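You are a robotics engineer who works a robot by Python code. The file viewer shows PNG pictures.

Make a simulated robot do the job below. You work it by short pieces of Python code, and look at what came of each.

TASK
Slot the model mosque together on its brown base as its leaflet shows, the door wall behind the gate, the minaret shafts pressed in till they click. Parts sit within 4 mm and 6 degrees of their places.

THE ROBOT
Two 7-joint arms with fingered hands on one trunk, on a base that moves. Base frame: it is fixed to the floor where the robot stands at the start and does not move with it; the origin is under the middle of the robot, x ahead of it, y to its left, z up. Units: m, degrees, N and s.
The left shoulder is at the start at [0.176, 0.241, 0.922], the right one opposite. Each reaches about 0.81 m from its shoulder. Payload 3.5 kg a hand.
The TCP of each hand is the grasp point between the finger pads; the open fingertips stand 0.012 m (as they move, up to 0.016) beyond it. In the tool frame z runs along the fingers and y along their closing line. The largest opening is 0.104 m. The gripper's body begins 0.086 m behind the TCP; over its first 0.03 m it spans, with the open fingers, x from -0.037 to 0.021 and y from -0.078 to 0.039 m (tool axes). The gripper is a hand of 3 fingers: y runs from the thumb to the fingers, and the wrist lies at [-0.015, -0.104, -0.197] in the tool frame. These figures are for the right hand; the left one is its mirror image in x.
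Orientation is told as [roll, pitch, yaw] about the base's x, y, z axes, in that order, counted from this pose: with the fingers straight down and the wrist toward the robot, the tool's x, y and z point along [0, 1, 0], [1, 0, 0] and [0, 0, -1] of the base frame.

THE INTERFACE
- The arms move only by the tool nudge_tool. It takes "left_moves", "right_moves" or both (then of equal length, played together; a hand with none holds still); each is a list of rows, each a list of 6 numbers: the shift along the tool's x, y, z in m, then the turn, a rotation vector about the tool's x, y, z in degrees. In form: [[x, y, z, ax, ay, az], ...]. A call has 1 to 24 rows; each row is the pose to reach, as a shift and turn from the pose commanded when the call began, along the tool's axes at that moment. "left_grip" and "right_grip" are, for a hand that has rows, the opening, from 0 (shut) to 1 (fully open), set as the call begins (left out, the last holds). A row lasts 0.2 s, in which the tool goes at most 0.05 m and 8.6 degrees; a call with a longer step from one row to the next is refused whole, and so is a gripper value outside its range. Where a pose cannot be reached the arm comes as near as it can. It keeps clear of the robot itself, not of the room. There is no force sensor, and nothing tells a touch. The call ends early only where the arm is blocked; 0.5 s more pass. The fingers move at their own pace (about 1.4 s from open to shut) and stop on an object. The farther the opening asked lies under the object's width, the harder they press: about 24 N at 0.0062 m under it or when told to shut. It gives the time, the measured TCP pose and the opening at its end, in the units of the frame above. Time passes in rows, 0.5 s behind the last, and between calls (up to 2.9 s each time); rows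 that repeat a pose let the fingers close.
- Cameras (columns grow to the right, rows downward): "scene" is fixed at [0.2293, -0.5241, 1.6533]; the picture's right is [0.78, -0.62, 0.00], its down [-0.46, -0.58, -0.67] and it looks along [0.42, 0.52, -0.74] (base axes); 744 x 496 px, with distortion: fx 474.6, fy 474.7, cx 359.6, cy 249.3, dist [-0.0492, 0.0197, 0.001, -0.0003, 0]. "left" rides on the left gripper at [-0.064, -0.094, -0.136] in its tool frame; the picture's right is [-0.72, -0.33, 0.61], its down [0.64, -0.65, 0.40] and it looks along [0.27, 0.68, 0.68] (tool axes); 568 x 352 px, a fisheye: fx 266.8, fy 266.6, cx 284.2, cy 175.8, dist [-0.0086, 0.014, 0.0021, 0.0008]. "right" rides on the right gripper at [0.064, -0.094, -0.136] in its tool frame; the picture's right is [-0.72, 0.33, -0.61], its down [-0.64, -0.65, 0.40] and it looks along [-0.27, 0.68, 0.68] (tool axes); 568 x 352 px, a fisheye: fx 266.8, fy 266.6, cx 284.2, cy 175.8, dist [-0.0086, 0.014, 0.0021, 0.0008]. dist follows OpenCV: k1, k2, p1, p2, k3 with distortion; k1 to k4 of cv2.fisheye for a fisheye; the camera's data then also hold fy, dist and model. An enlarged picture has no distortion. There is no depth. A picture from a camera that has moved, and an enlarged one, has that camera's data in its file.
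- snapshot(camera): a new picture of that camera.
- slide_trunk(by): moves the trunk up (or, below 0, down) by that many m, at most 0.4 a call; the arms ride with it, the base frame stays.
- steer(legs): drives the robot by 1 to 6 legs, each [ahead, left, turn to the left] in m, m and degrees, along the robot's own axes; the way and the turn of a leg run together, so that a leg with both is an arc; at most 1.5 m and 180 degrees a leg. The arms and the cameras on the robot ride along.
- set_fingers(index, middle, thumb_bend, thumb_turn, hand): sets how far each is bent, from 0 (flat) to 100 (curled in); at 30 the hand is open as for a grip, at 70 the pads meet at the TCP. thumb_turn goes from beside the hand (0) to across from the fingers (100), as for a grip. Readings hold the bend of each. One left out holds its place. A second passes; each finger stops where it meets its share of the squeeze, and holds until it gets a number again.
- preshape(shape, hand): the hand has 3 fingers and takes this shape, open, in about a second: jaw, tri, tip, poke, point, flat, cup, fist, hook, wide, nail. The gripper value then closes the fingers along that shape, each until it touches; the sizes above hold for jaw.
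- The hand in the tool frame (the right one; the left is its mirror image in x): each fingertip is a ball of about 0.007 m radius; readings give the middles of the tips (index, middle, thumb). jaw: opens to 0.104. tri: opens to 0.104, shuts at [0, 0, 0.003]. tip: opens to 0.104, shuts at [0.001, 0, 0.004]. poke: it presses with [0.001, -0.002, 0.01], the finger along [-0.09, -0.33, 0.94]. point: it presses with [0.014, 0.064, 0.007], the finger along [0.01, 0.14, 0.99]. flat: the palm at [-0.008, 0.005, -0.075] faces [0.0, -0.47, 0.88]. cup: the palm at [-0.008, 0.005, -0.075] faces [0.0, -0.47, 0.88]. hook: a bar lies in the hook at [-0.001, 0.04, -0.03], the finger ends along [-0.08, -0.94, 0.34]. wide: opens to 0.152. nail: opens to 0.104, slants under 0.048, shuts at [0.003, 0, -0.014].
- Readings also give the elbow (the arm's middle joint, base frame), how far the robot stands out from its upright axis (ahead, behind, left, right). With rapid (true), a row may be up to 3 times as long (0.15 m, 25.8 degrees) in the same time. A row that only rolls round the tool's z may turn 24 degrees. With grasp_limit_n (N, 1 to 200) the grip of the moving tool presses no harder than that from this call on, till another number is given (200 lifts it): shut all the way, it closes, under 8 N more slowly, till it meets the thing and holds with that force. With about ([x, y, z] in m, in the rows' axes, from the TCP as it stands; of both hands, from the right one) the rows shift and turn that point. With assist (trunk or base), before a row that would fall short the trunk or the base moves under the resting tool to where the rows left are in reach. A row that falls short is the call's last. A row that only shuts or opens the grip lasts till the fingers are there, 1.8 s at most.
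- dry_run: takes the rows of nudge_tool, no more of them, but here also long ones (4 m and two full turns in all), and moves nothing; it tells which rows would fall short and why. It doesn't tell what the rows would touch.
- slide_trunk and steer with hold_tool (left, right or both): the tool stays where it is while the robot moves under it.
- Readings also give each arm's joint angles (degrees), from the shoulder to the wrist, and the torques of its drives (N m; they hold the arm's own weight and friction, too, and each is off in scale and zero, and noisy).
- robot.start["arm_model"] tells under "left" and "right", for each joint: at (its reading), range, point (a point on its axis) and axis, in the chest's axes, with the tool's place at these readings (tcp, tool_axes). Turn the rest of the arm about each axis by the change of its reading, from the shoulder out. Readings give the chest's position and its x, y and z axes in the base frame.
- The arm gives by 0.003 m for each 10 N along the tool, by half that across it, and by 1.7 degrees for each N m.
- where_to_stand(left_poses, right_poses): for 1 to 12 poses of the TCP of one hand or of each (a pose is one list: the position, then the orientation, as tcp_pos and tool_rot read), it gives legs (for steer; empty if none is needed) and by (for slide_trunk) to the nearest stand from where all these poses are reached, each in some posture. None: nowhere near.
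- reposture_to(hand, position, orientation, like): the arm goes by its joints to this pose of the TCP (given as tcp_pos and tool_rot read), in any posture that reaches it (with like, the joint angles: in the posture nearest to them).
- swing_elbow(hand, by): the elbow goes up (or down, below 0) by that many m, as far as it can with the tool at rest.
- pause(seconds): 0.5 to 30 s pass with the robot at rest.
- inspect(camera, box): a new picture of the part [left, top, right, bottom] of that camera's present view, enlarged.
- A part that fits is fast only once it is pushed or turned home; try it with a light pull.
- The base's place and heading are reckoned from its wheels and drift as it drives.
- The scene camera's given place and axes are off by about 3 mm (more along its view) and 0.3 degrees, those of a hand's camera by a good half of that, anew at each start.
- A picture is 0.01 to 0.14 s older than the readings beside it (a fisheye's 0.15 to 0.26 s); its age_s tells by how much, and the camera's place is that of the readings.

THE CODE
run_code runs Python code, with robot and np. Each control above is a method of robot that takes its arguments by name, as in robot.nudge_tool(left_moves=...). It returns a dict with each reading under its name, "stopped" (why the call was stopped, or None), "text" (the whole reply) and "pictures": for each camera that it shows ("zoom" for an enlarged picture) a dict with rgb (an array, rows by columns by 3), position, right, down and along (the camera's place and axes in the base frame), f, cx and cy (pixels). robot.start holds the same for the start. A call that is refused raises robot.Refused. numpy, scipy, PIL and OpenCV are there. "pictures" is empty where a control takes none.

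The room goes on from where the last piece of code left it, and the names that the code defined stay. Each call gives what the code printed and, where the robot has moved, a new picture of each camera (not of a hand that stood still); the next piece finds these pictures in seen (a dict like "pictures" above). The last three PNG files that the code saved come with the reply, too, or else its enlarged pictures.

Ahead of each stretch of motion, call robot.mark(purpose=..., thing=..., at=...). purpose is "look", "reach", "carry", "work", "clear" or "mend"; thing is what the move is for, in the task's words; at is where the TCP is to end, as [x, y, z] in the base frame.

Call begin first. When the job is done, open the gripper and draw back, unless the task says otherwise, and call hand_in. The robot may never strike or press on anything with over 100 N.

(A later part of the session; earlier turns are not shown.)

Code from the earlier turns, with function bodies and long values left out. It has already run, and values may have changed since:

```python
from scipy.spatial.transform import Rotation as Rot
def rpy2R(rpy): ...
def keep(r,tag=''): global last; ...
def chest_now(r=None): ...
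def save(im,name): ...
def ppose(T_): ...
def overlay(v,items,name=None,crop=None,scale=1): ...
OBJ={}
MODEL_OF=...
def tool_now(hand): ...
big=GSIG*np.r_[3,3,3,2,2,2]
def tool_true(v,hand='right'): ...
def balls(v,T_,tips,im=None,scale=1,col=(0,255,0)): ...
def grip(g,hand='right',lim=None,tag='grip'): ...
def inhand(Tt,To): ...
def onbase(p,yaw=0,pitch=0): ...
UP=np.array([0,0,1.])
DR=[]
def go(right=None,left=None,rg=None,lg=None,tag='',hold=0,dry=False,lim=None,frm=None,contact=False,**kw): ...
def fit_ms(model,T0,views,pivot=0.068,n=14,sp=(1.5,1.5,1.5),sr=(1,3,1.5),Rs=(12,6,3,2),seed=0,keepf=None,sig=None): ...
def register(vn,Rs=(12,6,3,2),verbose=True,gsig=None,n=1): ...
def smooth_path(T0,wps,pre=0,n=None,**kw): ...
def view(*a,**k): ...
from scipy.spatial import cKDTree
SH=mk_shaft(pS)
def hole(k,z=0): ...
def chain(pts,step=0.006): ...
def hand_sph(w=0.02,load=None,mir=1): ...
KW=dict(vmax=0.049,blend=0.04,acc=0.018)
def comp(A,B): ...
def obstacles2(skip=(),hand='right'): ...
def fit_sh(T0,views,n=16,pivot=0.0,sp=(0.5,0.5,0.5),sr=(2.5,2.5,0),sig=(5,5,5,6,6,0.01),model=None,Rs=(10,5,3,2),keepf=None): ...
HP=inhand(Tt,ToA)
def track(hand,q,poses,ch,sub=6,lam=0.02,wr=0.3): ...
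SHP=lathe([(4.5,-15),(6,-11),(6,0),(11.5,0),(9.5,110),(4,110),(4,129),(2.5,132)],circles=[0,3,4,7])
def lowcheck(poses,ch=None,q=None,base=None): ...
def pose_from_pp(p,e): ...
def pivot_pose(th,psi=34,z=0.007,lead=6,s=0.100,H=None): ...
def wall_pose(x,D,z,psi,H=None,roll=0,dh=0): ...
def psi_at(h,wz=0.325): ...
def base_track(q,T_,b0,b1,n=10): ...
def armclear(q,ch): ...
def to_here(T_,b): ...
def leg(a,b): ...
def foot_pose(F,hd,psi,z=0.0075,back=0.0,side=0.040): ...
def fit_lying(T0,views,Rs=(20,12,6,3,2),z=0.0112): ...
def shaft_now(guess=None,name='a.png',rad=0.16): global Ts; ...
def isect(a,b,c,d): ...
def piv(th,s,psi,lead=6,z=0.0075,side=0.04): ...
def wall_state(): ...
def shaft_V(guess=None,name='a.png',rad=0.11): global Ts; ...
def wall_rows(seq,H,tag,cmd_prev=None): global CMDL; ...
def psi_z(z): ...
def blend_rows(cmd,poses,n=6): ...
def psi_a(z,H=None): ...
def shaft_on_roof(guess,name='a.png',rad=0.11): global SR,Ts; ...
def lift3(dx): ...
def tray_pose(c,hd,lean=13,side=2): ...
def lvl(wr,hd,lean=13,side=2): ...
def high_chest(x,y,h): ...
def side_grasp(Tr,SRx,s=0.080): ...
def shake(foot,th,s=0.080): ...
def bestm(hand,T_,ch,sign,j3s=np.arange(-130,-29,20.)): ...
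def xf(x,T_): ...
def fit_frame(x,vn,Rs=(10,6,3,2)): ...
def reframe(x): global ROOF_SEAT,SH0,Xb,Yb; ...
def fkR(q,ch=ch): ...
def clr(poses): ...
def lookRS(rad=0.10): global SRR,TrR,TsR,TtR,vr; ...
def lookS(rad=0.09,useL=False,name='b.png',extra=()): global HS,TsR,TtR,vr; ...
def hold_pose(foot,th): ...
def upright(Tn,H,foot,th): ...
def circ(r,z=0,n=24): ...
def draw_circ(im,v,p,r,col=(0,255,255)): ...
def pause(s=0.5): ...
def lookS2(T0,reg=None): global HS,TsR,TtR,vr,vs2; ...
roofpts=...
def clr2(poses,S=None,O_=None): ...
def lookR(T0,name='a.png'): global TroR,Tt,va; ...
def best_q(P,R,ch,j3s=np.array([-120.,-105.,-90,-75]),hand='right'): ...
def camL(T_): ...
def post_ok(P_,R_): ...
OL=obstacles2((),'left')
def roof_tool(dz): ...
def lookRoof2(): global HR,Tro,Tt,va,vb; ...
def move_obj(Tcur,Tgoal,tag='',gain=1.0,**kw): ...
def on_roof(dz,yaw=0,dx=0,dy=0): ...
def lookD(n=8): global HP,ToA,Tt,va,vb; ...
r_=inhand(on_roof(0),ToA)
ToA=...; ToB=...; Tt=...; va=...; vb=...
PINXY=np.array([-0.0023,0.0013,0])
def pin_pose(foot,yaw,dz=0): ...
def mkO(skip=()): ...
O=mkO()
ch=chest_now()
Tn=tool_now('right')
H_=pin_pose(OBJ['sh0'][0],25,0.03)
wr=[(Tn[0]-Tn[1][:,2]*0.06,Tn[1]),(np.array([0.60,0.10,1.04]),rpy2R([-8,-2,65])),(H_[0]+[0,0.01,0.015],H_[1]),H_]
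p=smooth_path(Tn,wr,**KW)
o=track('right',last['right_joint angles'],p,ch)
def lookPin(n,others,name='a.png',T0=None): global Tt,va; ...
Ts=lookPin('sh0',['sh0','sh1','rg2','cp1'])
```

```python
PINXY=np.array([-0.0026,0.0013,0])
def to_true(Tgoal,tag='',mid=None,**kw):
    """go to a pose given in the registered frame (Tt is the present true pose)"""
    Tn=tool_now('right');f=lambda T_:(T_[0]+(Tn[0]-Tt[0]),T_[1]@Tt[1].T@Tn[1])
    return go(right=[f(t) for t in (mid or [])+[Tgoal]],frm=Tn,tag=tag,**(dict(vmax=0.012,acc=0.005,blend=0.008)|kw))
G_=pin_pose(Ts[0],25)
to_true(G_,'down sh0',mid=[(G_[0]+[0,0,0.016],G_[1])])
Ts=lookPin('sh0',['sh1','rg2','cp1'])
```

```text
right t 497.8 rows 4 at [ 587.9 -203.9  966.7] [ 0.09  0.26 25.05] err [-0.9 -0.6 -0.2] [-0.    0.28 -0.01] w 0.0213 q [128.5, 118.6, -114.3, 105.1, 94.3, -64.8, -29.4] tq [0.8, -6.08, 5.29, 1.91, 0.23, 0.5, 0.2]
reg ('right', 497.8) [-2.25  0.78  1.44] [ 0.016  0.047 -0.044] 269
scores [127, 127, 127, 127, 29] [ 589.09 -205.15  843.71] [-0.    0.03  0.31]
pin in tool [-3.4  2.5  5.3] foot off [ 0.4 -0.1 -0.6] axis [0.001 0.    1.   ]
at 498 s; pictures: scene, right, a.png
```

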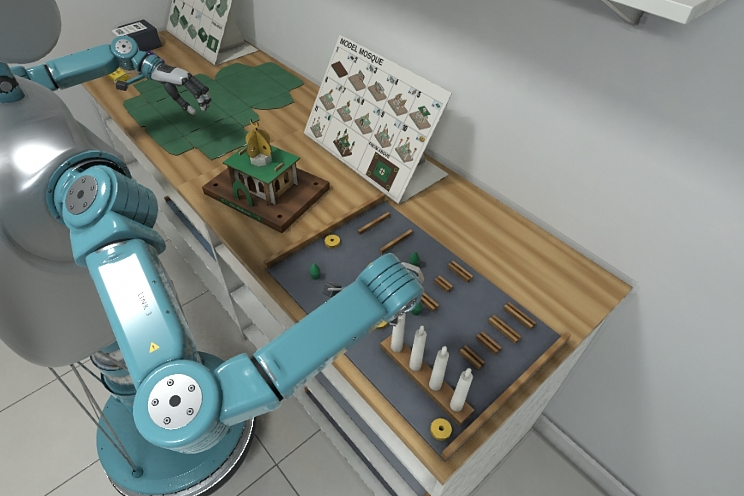

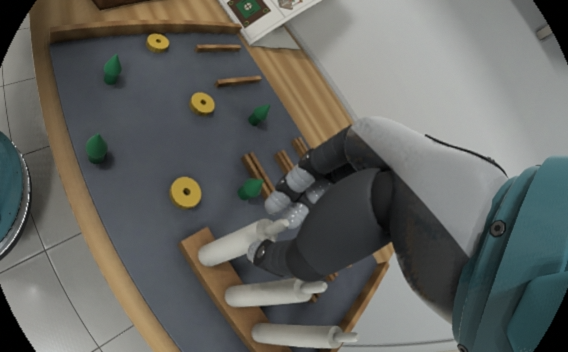

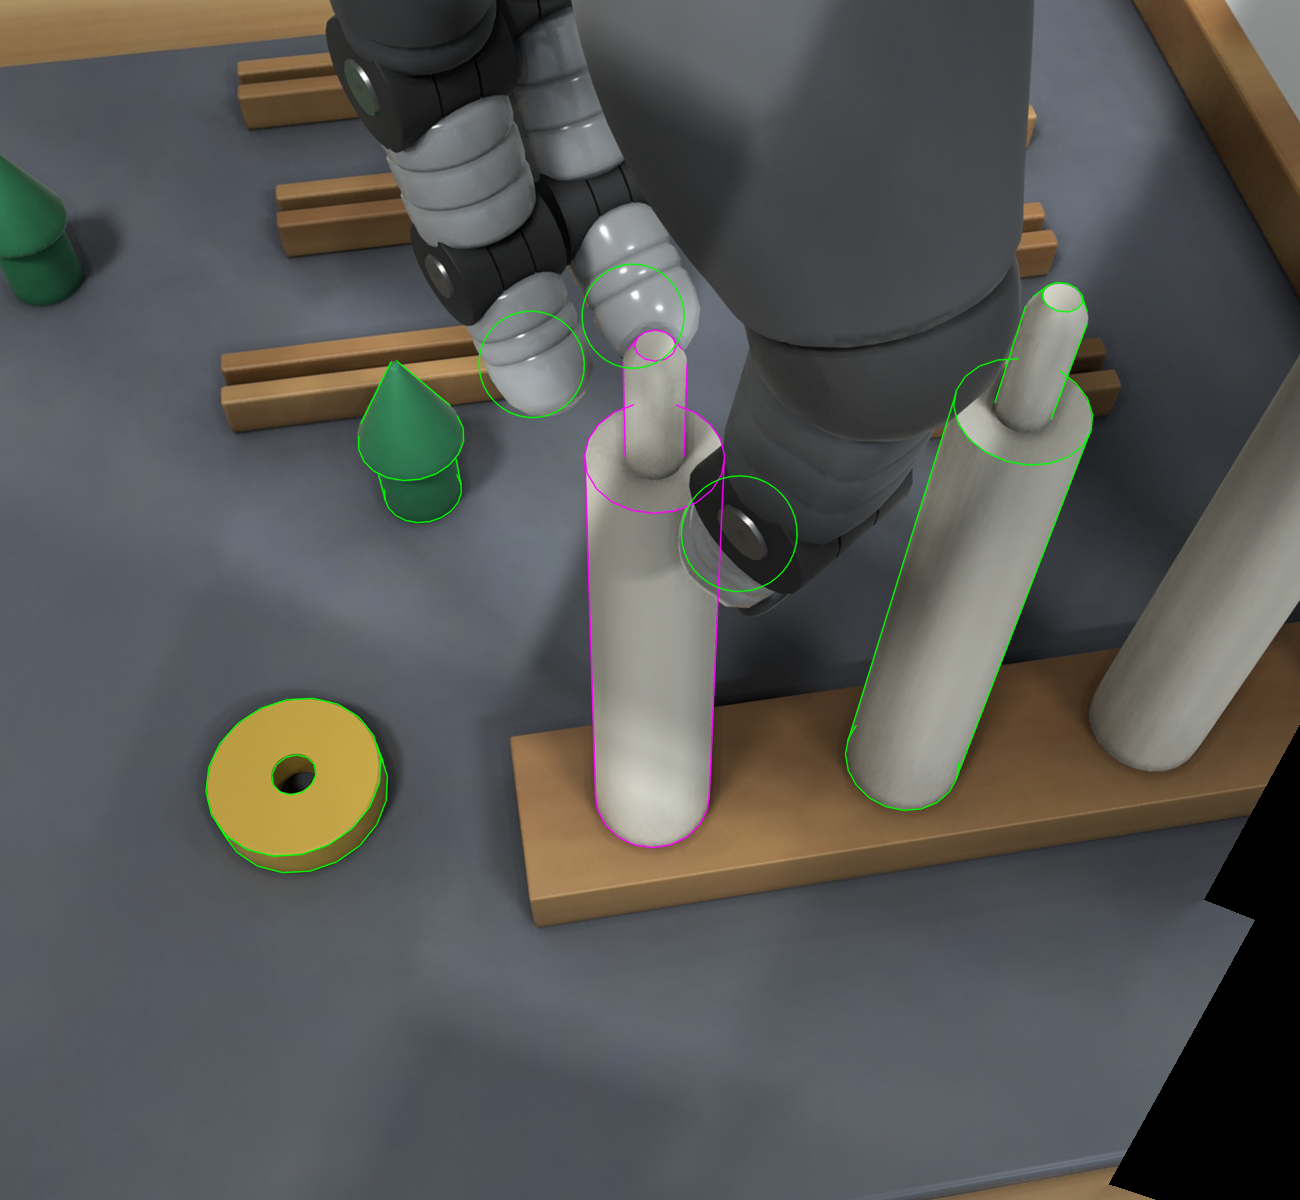

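```python
r=keep(robot.nudge_tool(right_moves=[[-0.0005,0.0009,0.0012,0,0,0]]*6,right_grip=0.0,grasp_limit_n=7),'grip pin');print(r['clock'],r['right_width'],r['right_fingertips'],r['right_bend'])
pause(0.8);print(last['right_width'],last['right_fingertips'])
Ts=lookPin('sh0',['sh1','rg2','cp1'])
z=view('right',Ts[0]+[0,0,0.118],0.03,W=900,H=900,up=UP);zs=view('scene',Ts[0]+[0,0,0.118],0.045,W=900,H=900,up=UP)
save(np.hstack([overlay(z,[(SH,Ts,(255,0,255))]),overlay(zs,[(SH,Ts,(255,0,255))])]),'b.png')
```

```text
499.3 0.0 [[0.0057, 0.01, 0.0042], [-0.0108, 0.0082, 0.0037], [0.0002, -0.0085, 0.0032]] [67.0, 69.0, 70.0, 100.0]
0.0008 [[0.0054, 0.0084, 0.0037], [-0.0108, 0.0082, 0.0037], [0.0002, -0.0085, 0.0032]]
reg ('right', 500.1) [-0.91  0.05 -0.49] [-0.006  0.03  -0.067] 286
scores [110, 95, 48, 40, 31] [ 588.02 -204.97  844.27] [-0.8  -0.86  0.3 ]
pin in tool [0.6 0.  1.8] foot off [-0.6  0.1 -0. ] axis [-0.015  0.014  1.   ]
at 500 s; pictures: scene, right, a.png, b.png
```

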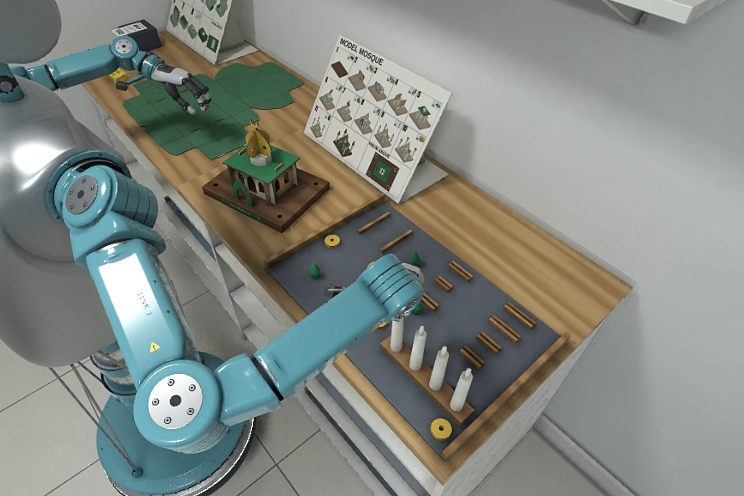

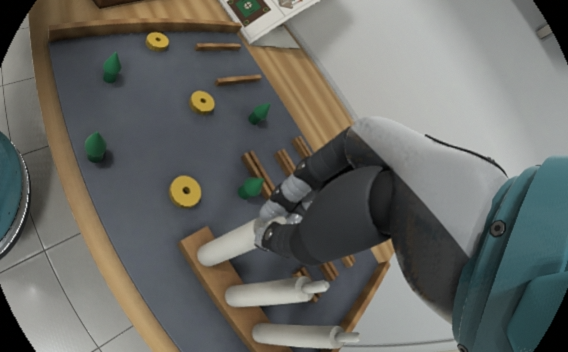

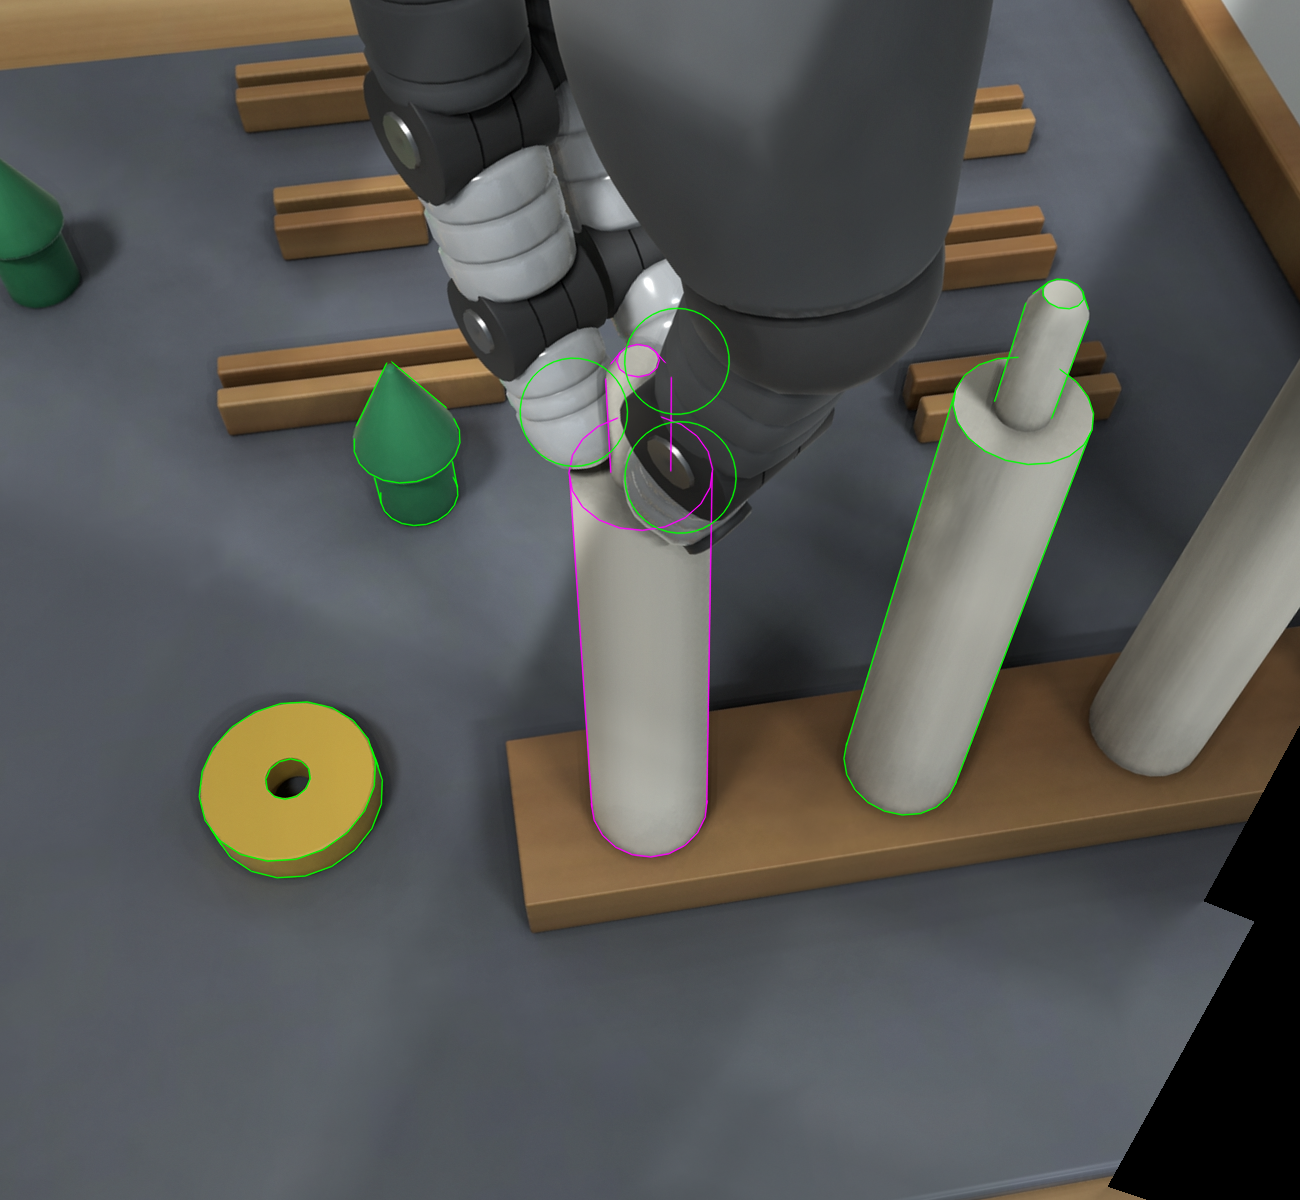

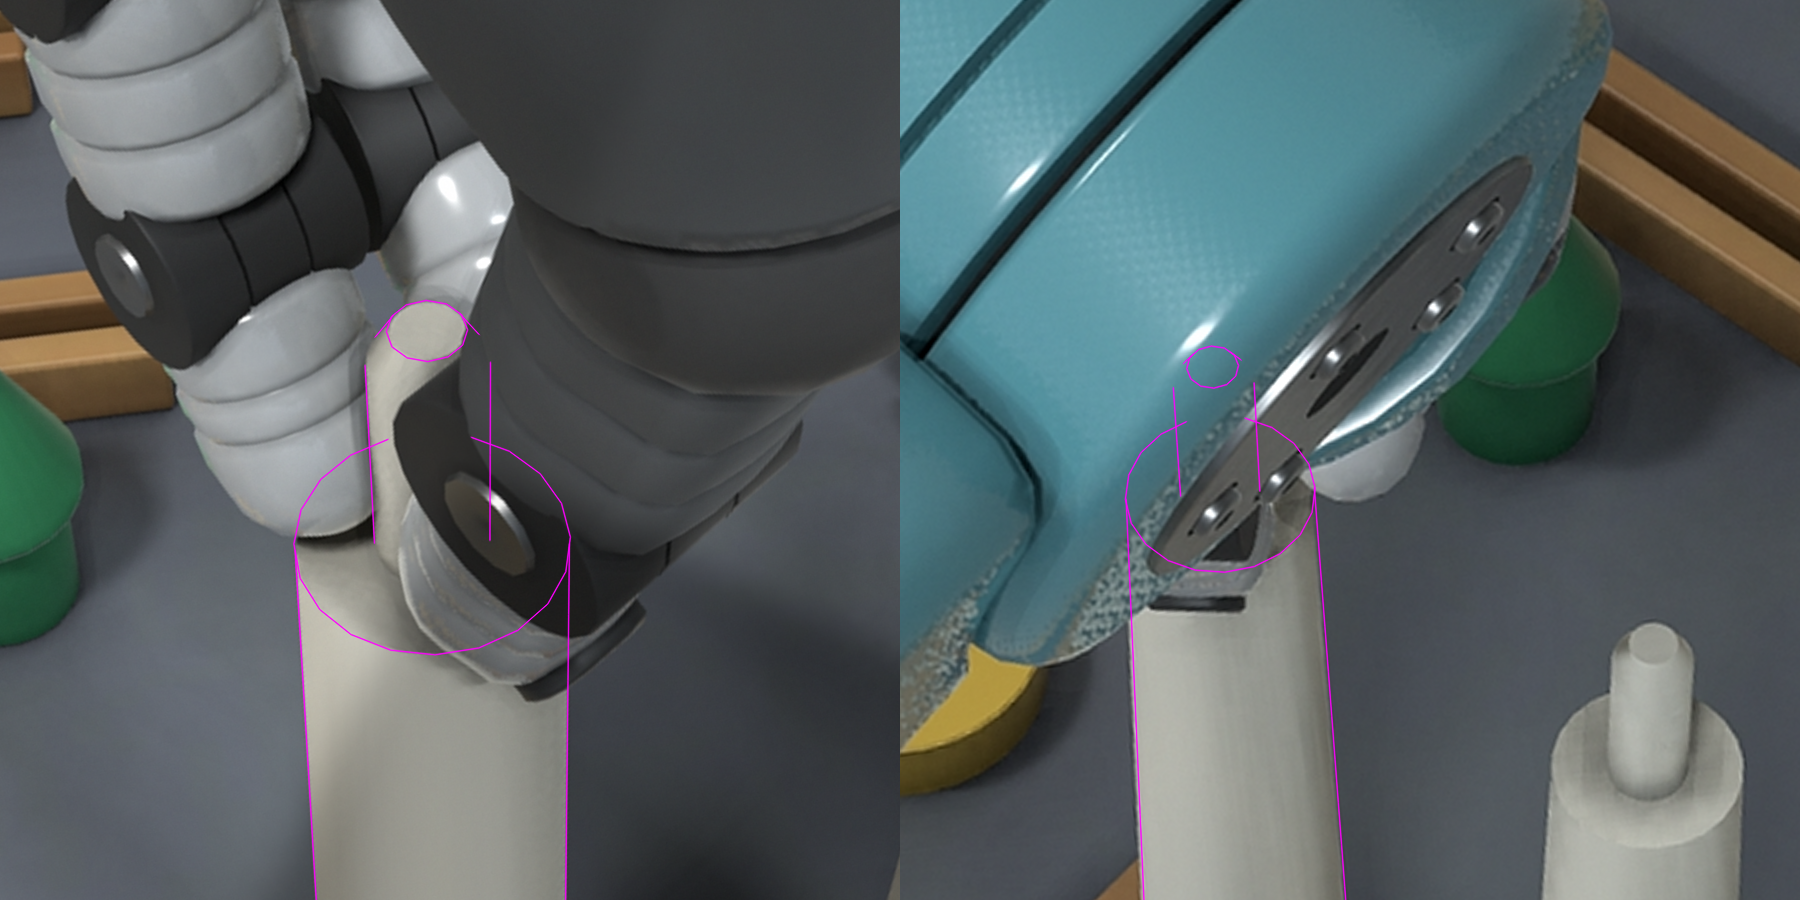

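```python
HS=inhand(Tt,Ts);Tn=tool_now('right')
robot.mark(purpose='carry',thing='minaret shaft',at=[float(x) for x in pin_pose(hole('A',0),60)[0]])
go(right=[(Tn[0]+[0.0012,-0.0012,0.008],Tn[1])],frm=Tn,tag='lift sh0 a',vmax=0.003,acc=0.002);pause(1.0);print(last['right_fingertips'])
Ts=lookPin('sh0',['sh1','rg2','cp1'],T0=comp(tool_now('right'),HS));print('HS',np.round(HS[0]*1000,1),np.round(HS[1][:,2],3));HS=inhand(Tt,Ts);print('HS',np.round(HS[0]*1000,1),np.round(HS[1][:,2],3),Ts[0])
```

```text
right t 501.2 rows 3 at [ 588.4 -205.7  972.5] [ 0.15  0.26 24.99] err [-0.3 -0.7 -1.1] [-0.01  0.04  0.  ] w 0.0009 q [128.3, 118.1, -113.3, 104.8, 94.7, -65.5, -29.2] tq [1.3, -6.85, 5.76, 1.55, 0.34, 0.37, 0.15]
[[0.007, 0.0095, 0.0041], [-0.0108, 0.0082, 0.0037], [0.0002, -0.0085, 0.0032]]
reg ('right', 502.2) [-0.95  1.21  0.14] [ 0.011 -0.019 -0.06 ] 270
scores [110, 97, 63, 35, 32] [ 587.85 -205.45  852.03] [-0.63 -0.46  0.38]
pin in tool [ 0.6 -0.3  1.7] foot off [-2.1  1.4  0.3] axis [-0.008  0.011  1.   ]
HS [ -1.9   1.5 120.8] [ 0.022 -0.012 -1.   ]
HS [ -1.3   0.5 120.7] [ 0.016 -0.007 -1.   ] [ 0.5878 -0.2055  0.852 ]
at 502 s; pictures: scene, right, a.png
```

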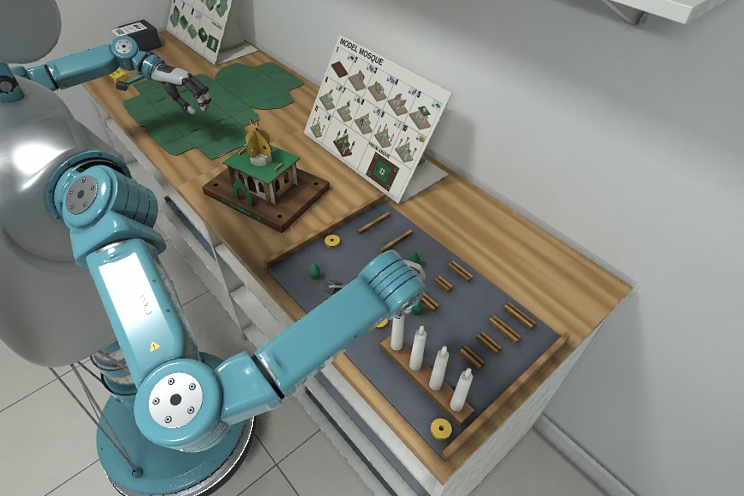

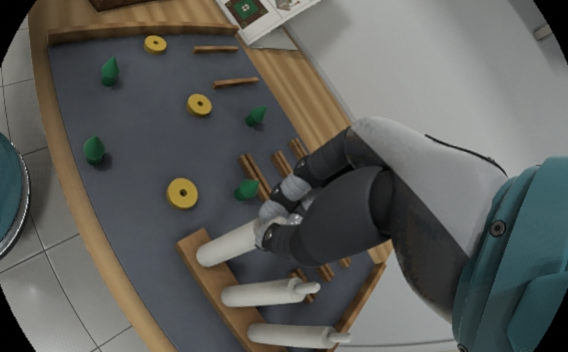

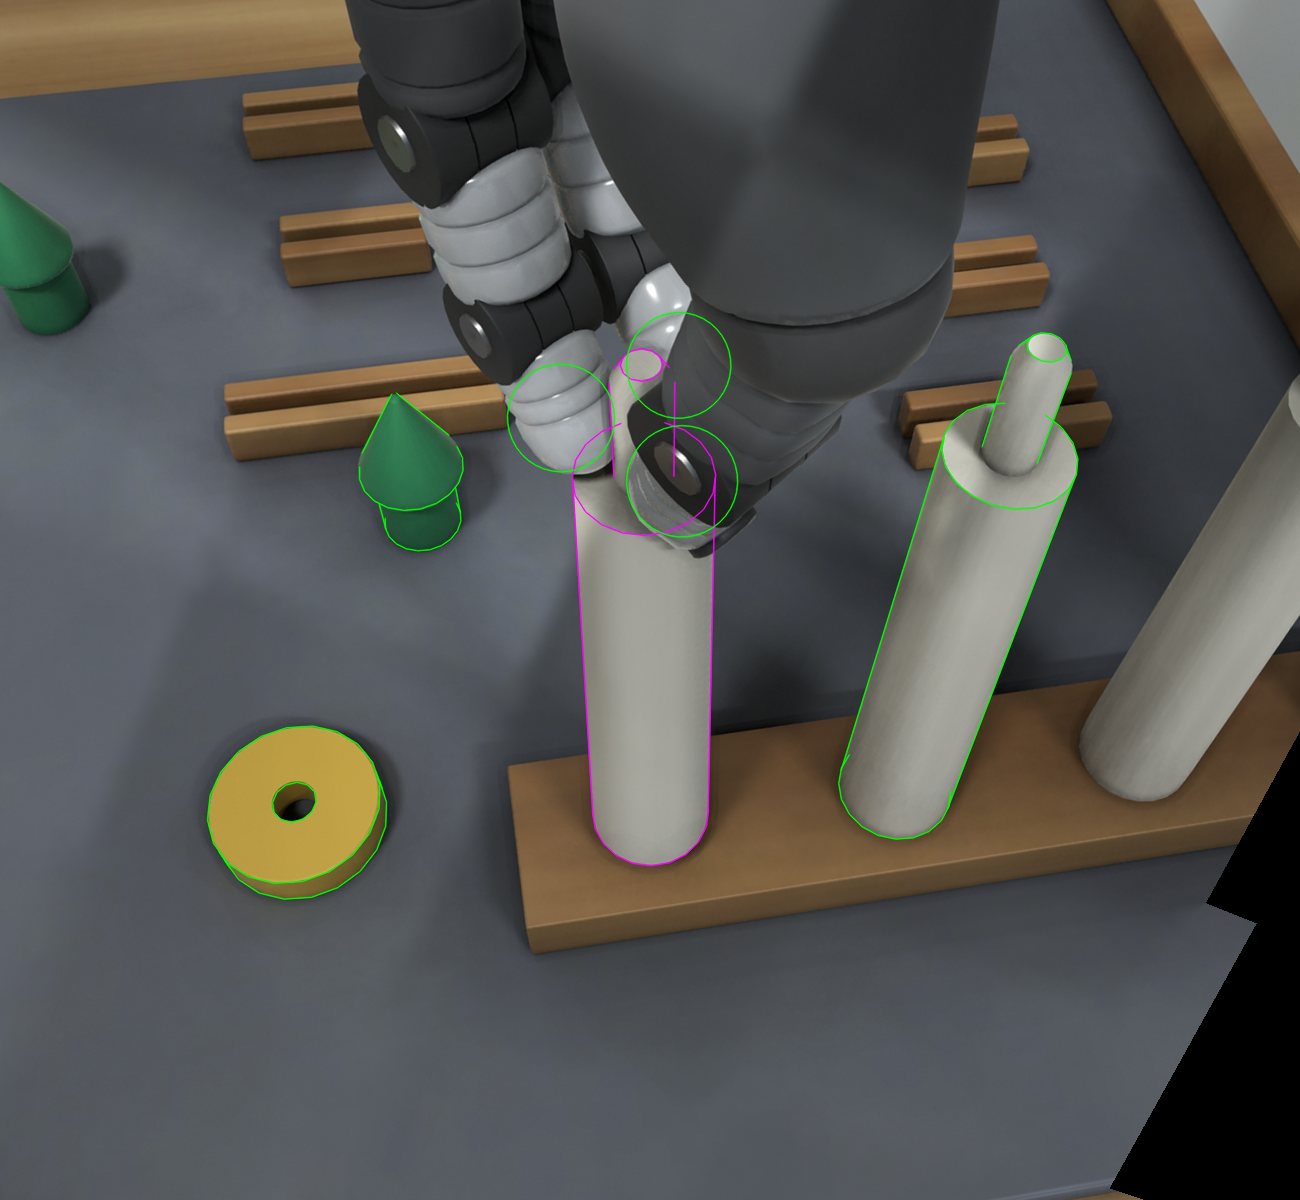

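```python
def shaft_sph(H):
    S=chain([(0,0,-13,5),(0,0,0,12),(0,0,108,10),(0,0,130,4)]);return np.c_[H[0]+S[:,:3]@H[1].T,S[:,3]]
def foot_pose(foot,yaw,H=None):
    H=H or HS;R_=rpy2R([0,0,yaw]);pin=H[0]+H[1][:,2]*0.119
    return np.array(foot)+[0,0,0.119]-R_@pin,R_
Tn=tool_now('right');O=mkO(('sh0',));O.pop('sh0',None)
hA=hole('A',0);print(hA)
bw=lambda x,y,z:np.r_[onbase([x,y,0])[0][:2],z]
wr=[(Tn[0]+[0,0,0.03],Tn[1]),(Tn[0]+[0.02,0.04,0.075],Tn[1]),(bw(0.098,-0.12,1.07),rpy2R([0,0,45])),(bw(0.092,0.09,1.06),rpy2R([0,0,55])),foot_pose(hA+[0,0,0.06],55),foot_pose(hA+[0,0,0.034],55)]
kw3=dict(vmax=0.049,wmax=6,blend=0.03,acc=0.013)
p=smooth_path(Tn,wr,**kw3);o=track('right',last['right_joint angles'],p,chest_now())
print(len(p),clr2(smooth_path(Tn,wr,n=90,**kw3),np.r_[hand_sph(0.004),shaft_sph(HS)]),[np.round(x[0]).astype(int).tolist() for x in o[::5]+[o[-1]]],max(x[1] for x in o))
P=np.array([Tn[0]]+[x[0] for x in p]);print(np.round(P,3));print(np.round(np.linalg.norm(np.diff(P,2,axis=0),axis=1)*1000))
```

```text
[0.6978 0.5008 0.8441]
21 {'house': (21, 77), 'dome': (44, 68), 'sh1': (27, 0), 'rg1': (79, 28), 'cp1': (75, 16), 'sh2': (79, 0), 'rg2': (49, 0), 'lefthand': (74, 89), 'base': (16, 89), 'rim': (71, 43), 'roof': (21, 77)} [[128, 118, -112, 105, 95, -67, -29], [128, 96, -110, 117, 91, -64, 1], [120, 53, -111, 104, 89, -50, 23], [113, 14, -106, 76, 94, -48, 23], [107, -2, -109, 69, 88, -43, 31], [107, -2, -109, 69, 88, -43, 31]] 0.0002428576823964931
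[[ 0.588 -0.206  0.973]
 [ 0.588 -0.206  0.983]
 [ 0.59  -0.202  1.005]
 [ 0.601 -0.18   1.031]
 [ 0.617 -0.144  1.048]
 [ 0.635 -0.098  1.051]
 [ 0.653 -0.053  1.053]
 [ 0.671 -0.008  1.055]
 [ 0.688  0.038  1.058]
 [ 0.706  0.083  1.06 ]
 [ 0.724  0.128  1.062]
 [ 0.742  0.174  1.064]
 [ 0.76   0.219  1.067]
 [ 0.778  0.264  1.069]
 [ 0.779  0.31   1.069]
 [ 0.764  0.356  1.067]
 [ 0.749  0.402  1.064]
 [ 0.733  0.449  1.062]
 [ 0.717  0.487  1.053]
 [ 0.701  0.499  1.027]
 [ 0.699  0.501  1.007]
 [ 0.699  0.501  0.999]]
[12. 20. 18. 18.  0.  0.  0.  0.  0.  0.  0.  0. 16. 17.  0.  0. 10. 31. 18. 12.]
at 502 s; pictures: none, as the robot has not moved
```

```python
kw3=dict(vmax=0.044,wmax=6,blend=0.045,acc=0.011)
p=smooth_path(Tn,wr,**kw3);print(len(p),clr2(smooth_path(Tn,wr,n=90,**kw3),np.r_[hand_sph(0.004),shaft_sph(HS)]));P=np.array([Tn[0]]+[x[0] for x in p]);print(np.round(P[:4],4),np.round(np.linalg.norm(np.diff(P,2,axis=0),axis=1)*1000))
def lookIn(k,useL=True,regs=('base','roofP'),n=8,regL=('roofP','base','s2P')):
    """shaft in the right hand against hole k"""
    global va,vb,Tt,Ts,HS
    h=hole(k,0);Te=comp(tool_now('right'),HS)
    va=view('right',h+[0,0,0.05],0.13,W=1400,H=1300,up=UP);register([(va,list(regs))],gsig=big);Tt=tool_true(va)
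    vz=view('right',Te[0]+[0,0,0.05],0.06,W=900,H=1200,up=UP);vz['occ']=False;vs_=[vz]
    Ts=fit_sh(comp(Tt,HS),vs_,n=n,pivot=0.119,sp=(0.3,0.3,0.4),sr=(1.5,1.5,0),model=SHP,Rs=(16,10,5,3,2),sig=(3,3,2,4,4,0.01))
    rep=lambda nm,T_:print(nm,'peg off',np.round((T_[0]-T_[1][:,2]*0.013-h)[:2]*1000,1),'foot z',round((T_[0]-h)[2]*1000,1),'pin off',np.round((T_[0]+T_[1][:,2]*0.119-h)[:2]*1000,1))
    rep('right',Ts);ims=[]
    if useL:
        vb=view('left',h+[0,0,0.07],0.14,W=1300,H=1200,up=UP);register([(vb,list(regL))],gsig=big,n=4)
        vy=view('left',Te[0]+[0,0,0.045],0.06,W=900,H=1200,up=UP);vy['occ']=False
        Ts=fit_sh(Ts,[vz,vy],n=4,pivot=0.119,sp=(0.3,0.3,0.4),sr=(.7,.7,0),model=SHP,Rs=(10,5,3,2),sig=(3,3,2,4,4,0.01));rep('both',Ts)
        ims=[draw_circ(overlay(vy,[(SHP,Ts,(255,0,255))]),vy,h,0.0065)]
    HS=inhand(Tt,Ts);print('pin in tool',np.round((HS[0]+HS[1][:,2]*0.119)*1000,1),'tips',last['right_fingertips'],'tq',last['right_joint torques'])
    save(np.hstack([draw_circ(overlay(vz,[(SHP,Ts,(255,0,255))]),vz,h,0.0065)]+ims),'a.png')
if len(p)<=24:
    go(right=wr,frm=Tn,tag='carry sh0',**kw3);pause(1.5);OBJ.pop('sh0',None)
    lookIn('A')
```

```text
24 {'house': (21, 77), 'dome': (44, 68), 'sh1': (27, 0), 'rg1': (79, 27), 'cp1': (75, 16), 'sh2': (79, 0), 'rg2': (49, 0), 'lefthand': (74, 89), 'base': (16, 89), 'rim': (71, 43), 'roof': (21, 77)}
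[[ 0.5884 -0.2057  0.9725]
 [ 0.5884 -0.2057  0.9814]
 [ 0.5893 -0.204   0.9997]
 [ 0.5969 -0.1886  1.0218]] [10. 16. 13. 18.  5.  0.  0.  0.  0.  0.  0.  0.  0.  2. 13. 12.  2.  0.  0. 21. 18. 14. 10.]
right t 508.0 rows 24 at [695.7 502.9 999.1] [ 0.13 -0.02 55.39] err [-2.9  2.2  0.3] [0.09 0.09 0.39] w 0.0008 q [106.8, -1.6, -108.1, 69.3, 87.1, -43.2, 31.7] tq [15.04, 0.81, 5.05, -1.4, -0.24, 0.58, 0.14]
reg ('right', 509.5) [ 1.51 -0.37 -0.76] [ 0.225  0.235 -0.203] 394
scores [125, 124, 122, 122, 110, 81] [695.67 498.1  877.53] [-1.24  2.18 30.62]
right peg off [-2.4 -3.2] foot z 33.4 pin off [0.4 1.8]
reg ('left', 509.5) [1.88 0.02 1.76] [ 0.118  0.101 -0.124] 581
scores [391, 391, 391, 391] [695.54 498.08 878.58] [-1.16  2.66 30.7 ]
both peg off [-2.7 -3.3] foot z 34.5 pin off [1.2 2.2]
pin in tool [-1.8  1.6  0.7] tips [[0.0062, 0.0084, 0.0022], [-0.0109, 0.0054, 0.0032], [0.0007, -0.006, 0.0033]] tq [15.37, 1.39, 5.21, -1.21, -0.19, 0.53, 0.16]
at 510 s; pictures: scene, right, a.png
```

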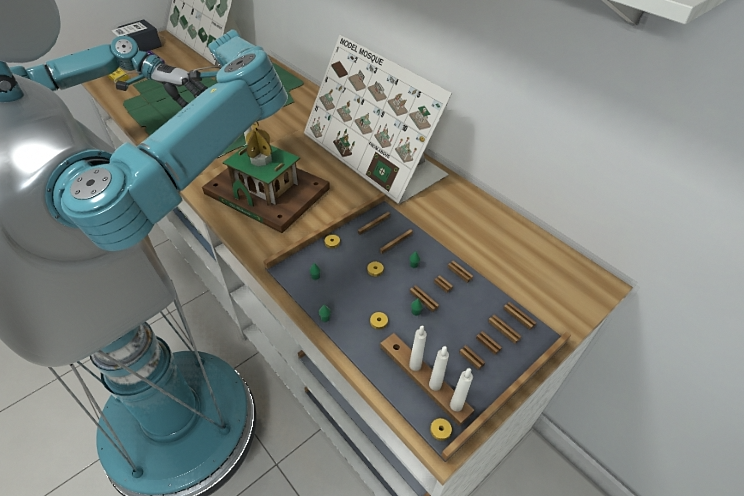

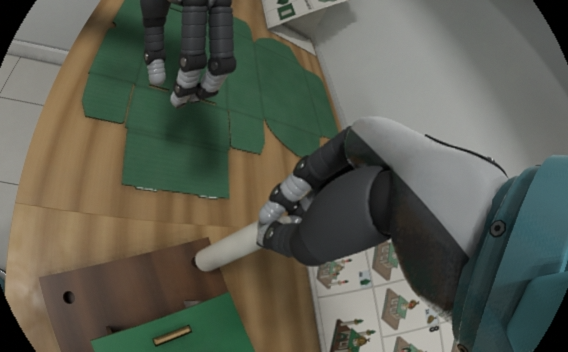

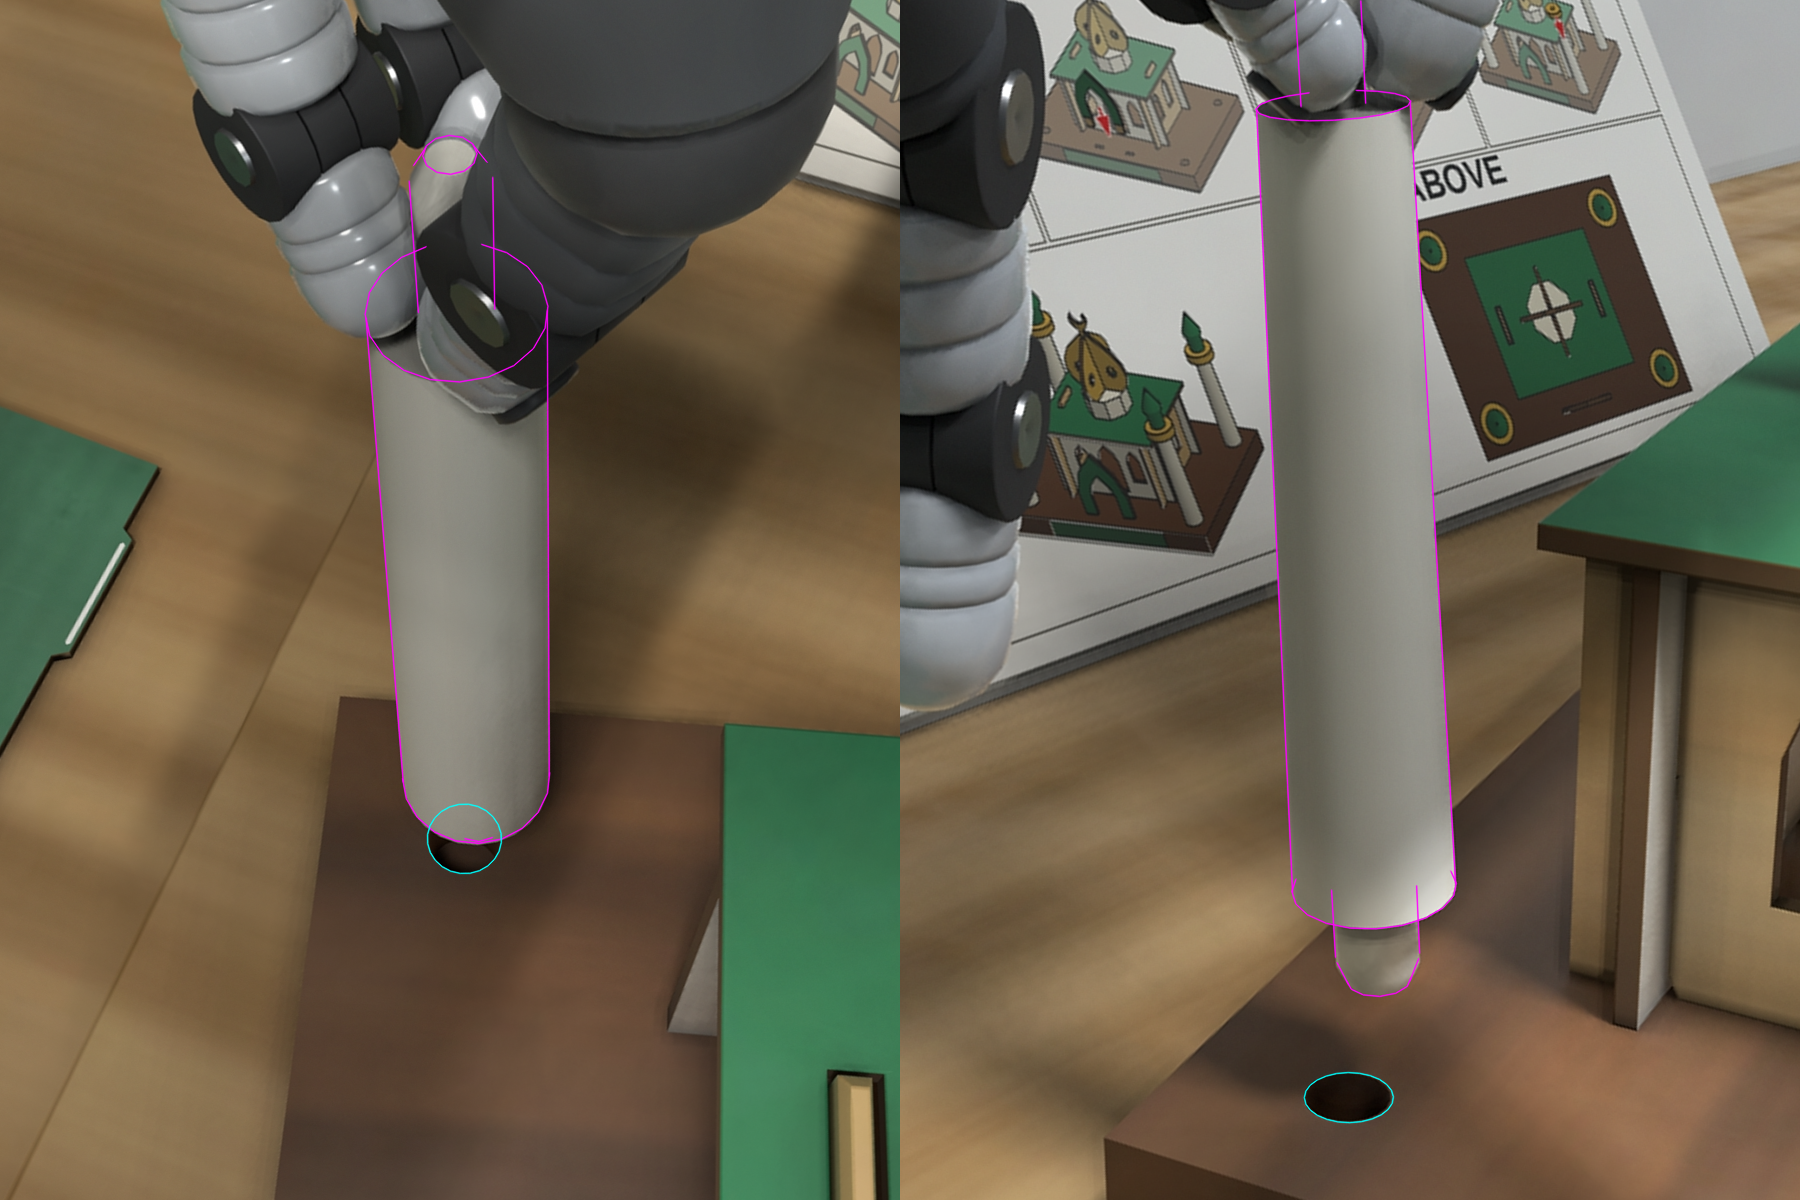

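```python
def plumb(Ts,foot):
    a=Ts[1][:,2];dR=Rot.from_rotvec(np.cross(a,UP)).as_matrix();return np.array(foot),dR@Ts[1]
move_obj(Ts,plumb(Ts,hA+[0,0,0.0185]),tag='align sh0',vmax=0.006,acc=0.003)
lookIn('A',n=6)
```

```text
right t 510.8 rows 4 at [693.6 499.6 983.5] [-0.19 -2.81 55.36] err [-0.7 -1.1  0.3] [-0.24 -0.15 -0.05] w 0.0008 q [106.0, 0.3, -110.4, 73.9, 80.0, -38.8, 38.7] tq [14.98, 1.34, 5.29, -1.34, -0.22, 0.49, 0.11]
reg ('right', 510.8) [ 0.94  0.17 -0.01] [ 0.178  0.102 -0.183] 341
scores [145, 145, 145, 145, 145, 145] [696.93 499.42 863.65] [-0.31  0.1  30.68]
right peg off [-0.9 -1.5] foot z 19.5 pin off [-1.  -0.7]
reg ('left', 510.8) [1.92 0.2  1.87] [ 0.099  0.144 -0.113] 564
scores [376, 376, 376, 376] [697.35 499.63 863.06] [-0.29  0.28 30.69]
both peg off [-0.5 -1.3] foot z 18.9 pin off [-0.3 -0.4]
pin in tool [-2.2  2.2  1.5] tips [[0.0062, 0.0084, 0.0022], [-0.0109, 0.0054, 0.0032], [0.0007, -0.006, 0.0033]] tq [14.98, 1.34, 5.29, -1.34, -0.22, 0.49, 0.11]
at 511 s; pictures: scene, right, a.png
```

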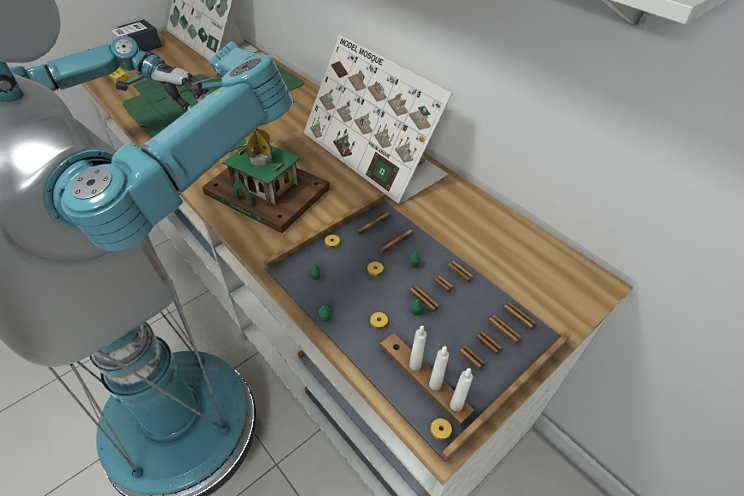

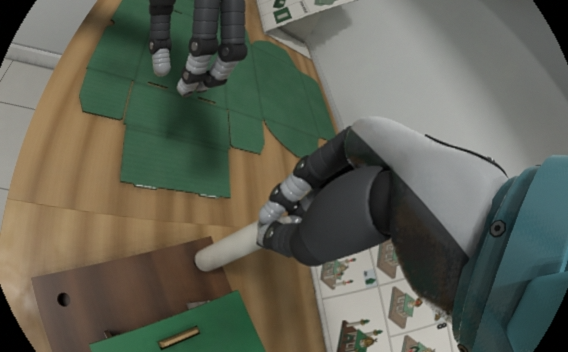

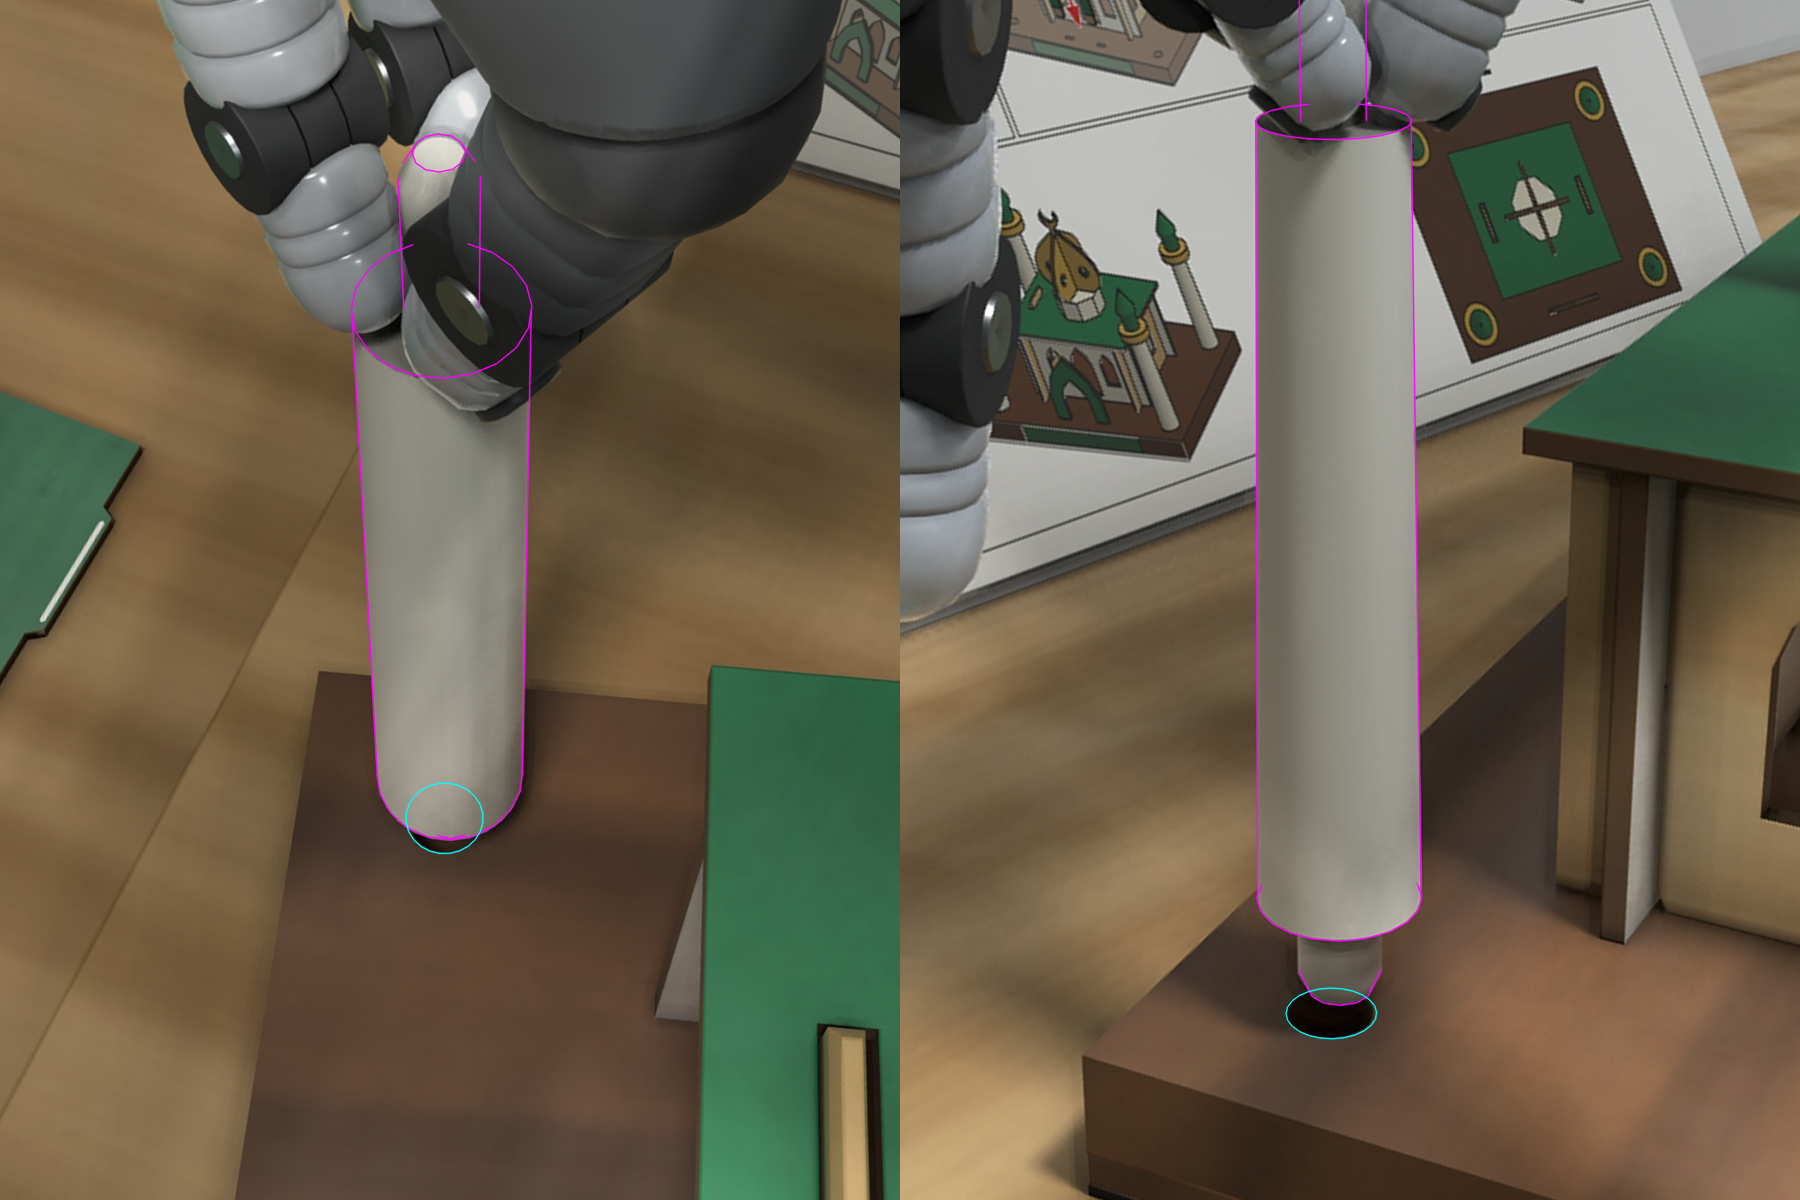

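```python
move_obj(Ts,plumb(Ts,hA+[0.0003,0.0003,0.005]),tag='enter sh0',vmax=0.004,acc=0.002)
lookIn('A',n=4)
```

```text
right t 511.9 rows 4 at [693.8 501.1 968.4] [ 0.22 -3.41 55.32] err [-0.4  0.8 -1.1] [ 0.33  0.09 -0.01] w 0.0008 q [104.1, 0.3, -111.1, 73.5, 77.8, -37.1, 39.8] tq [15.26, 0.47, 5.31, -1.31, -0.27, 0.54, 0.2]
reg ('right', 511.9) [ 1.89 -0.95  1.86] [ 0.214  0.141 -0.12 ] 361
scores [144, 144, 144, 144] [697.95 501.31 850.48] [ 0.22 -0.22 30.73]
right peg off [0.1 0.6] foot z 6.4 pin off [-0.  -0.1]
reg ('left', 511.9) [1.92 0.06 1.79] [ 0.124  0.097 -0.128] 567
scores [387, 387, 387, 387] [698.02 501.32 850.45] [ 0.22 -0.06 30.73]
both peg off [0.2 0.6] foot z 6.3 pin off [0.3 0. ]
pin in tool [-2.   1.8  0.9] tips [[0.0062, 0.0084, 0.0022], [-0.0109, 0.0054, 0.0032], [0.0007, -0.006, 0.0033]] tq [15.26, 0.47, 5.31, -1.31, -0.27, 0.54, 0.2]
at 512 s; pictures: scene, right, a.png
```

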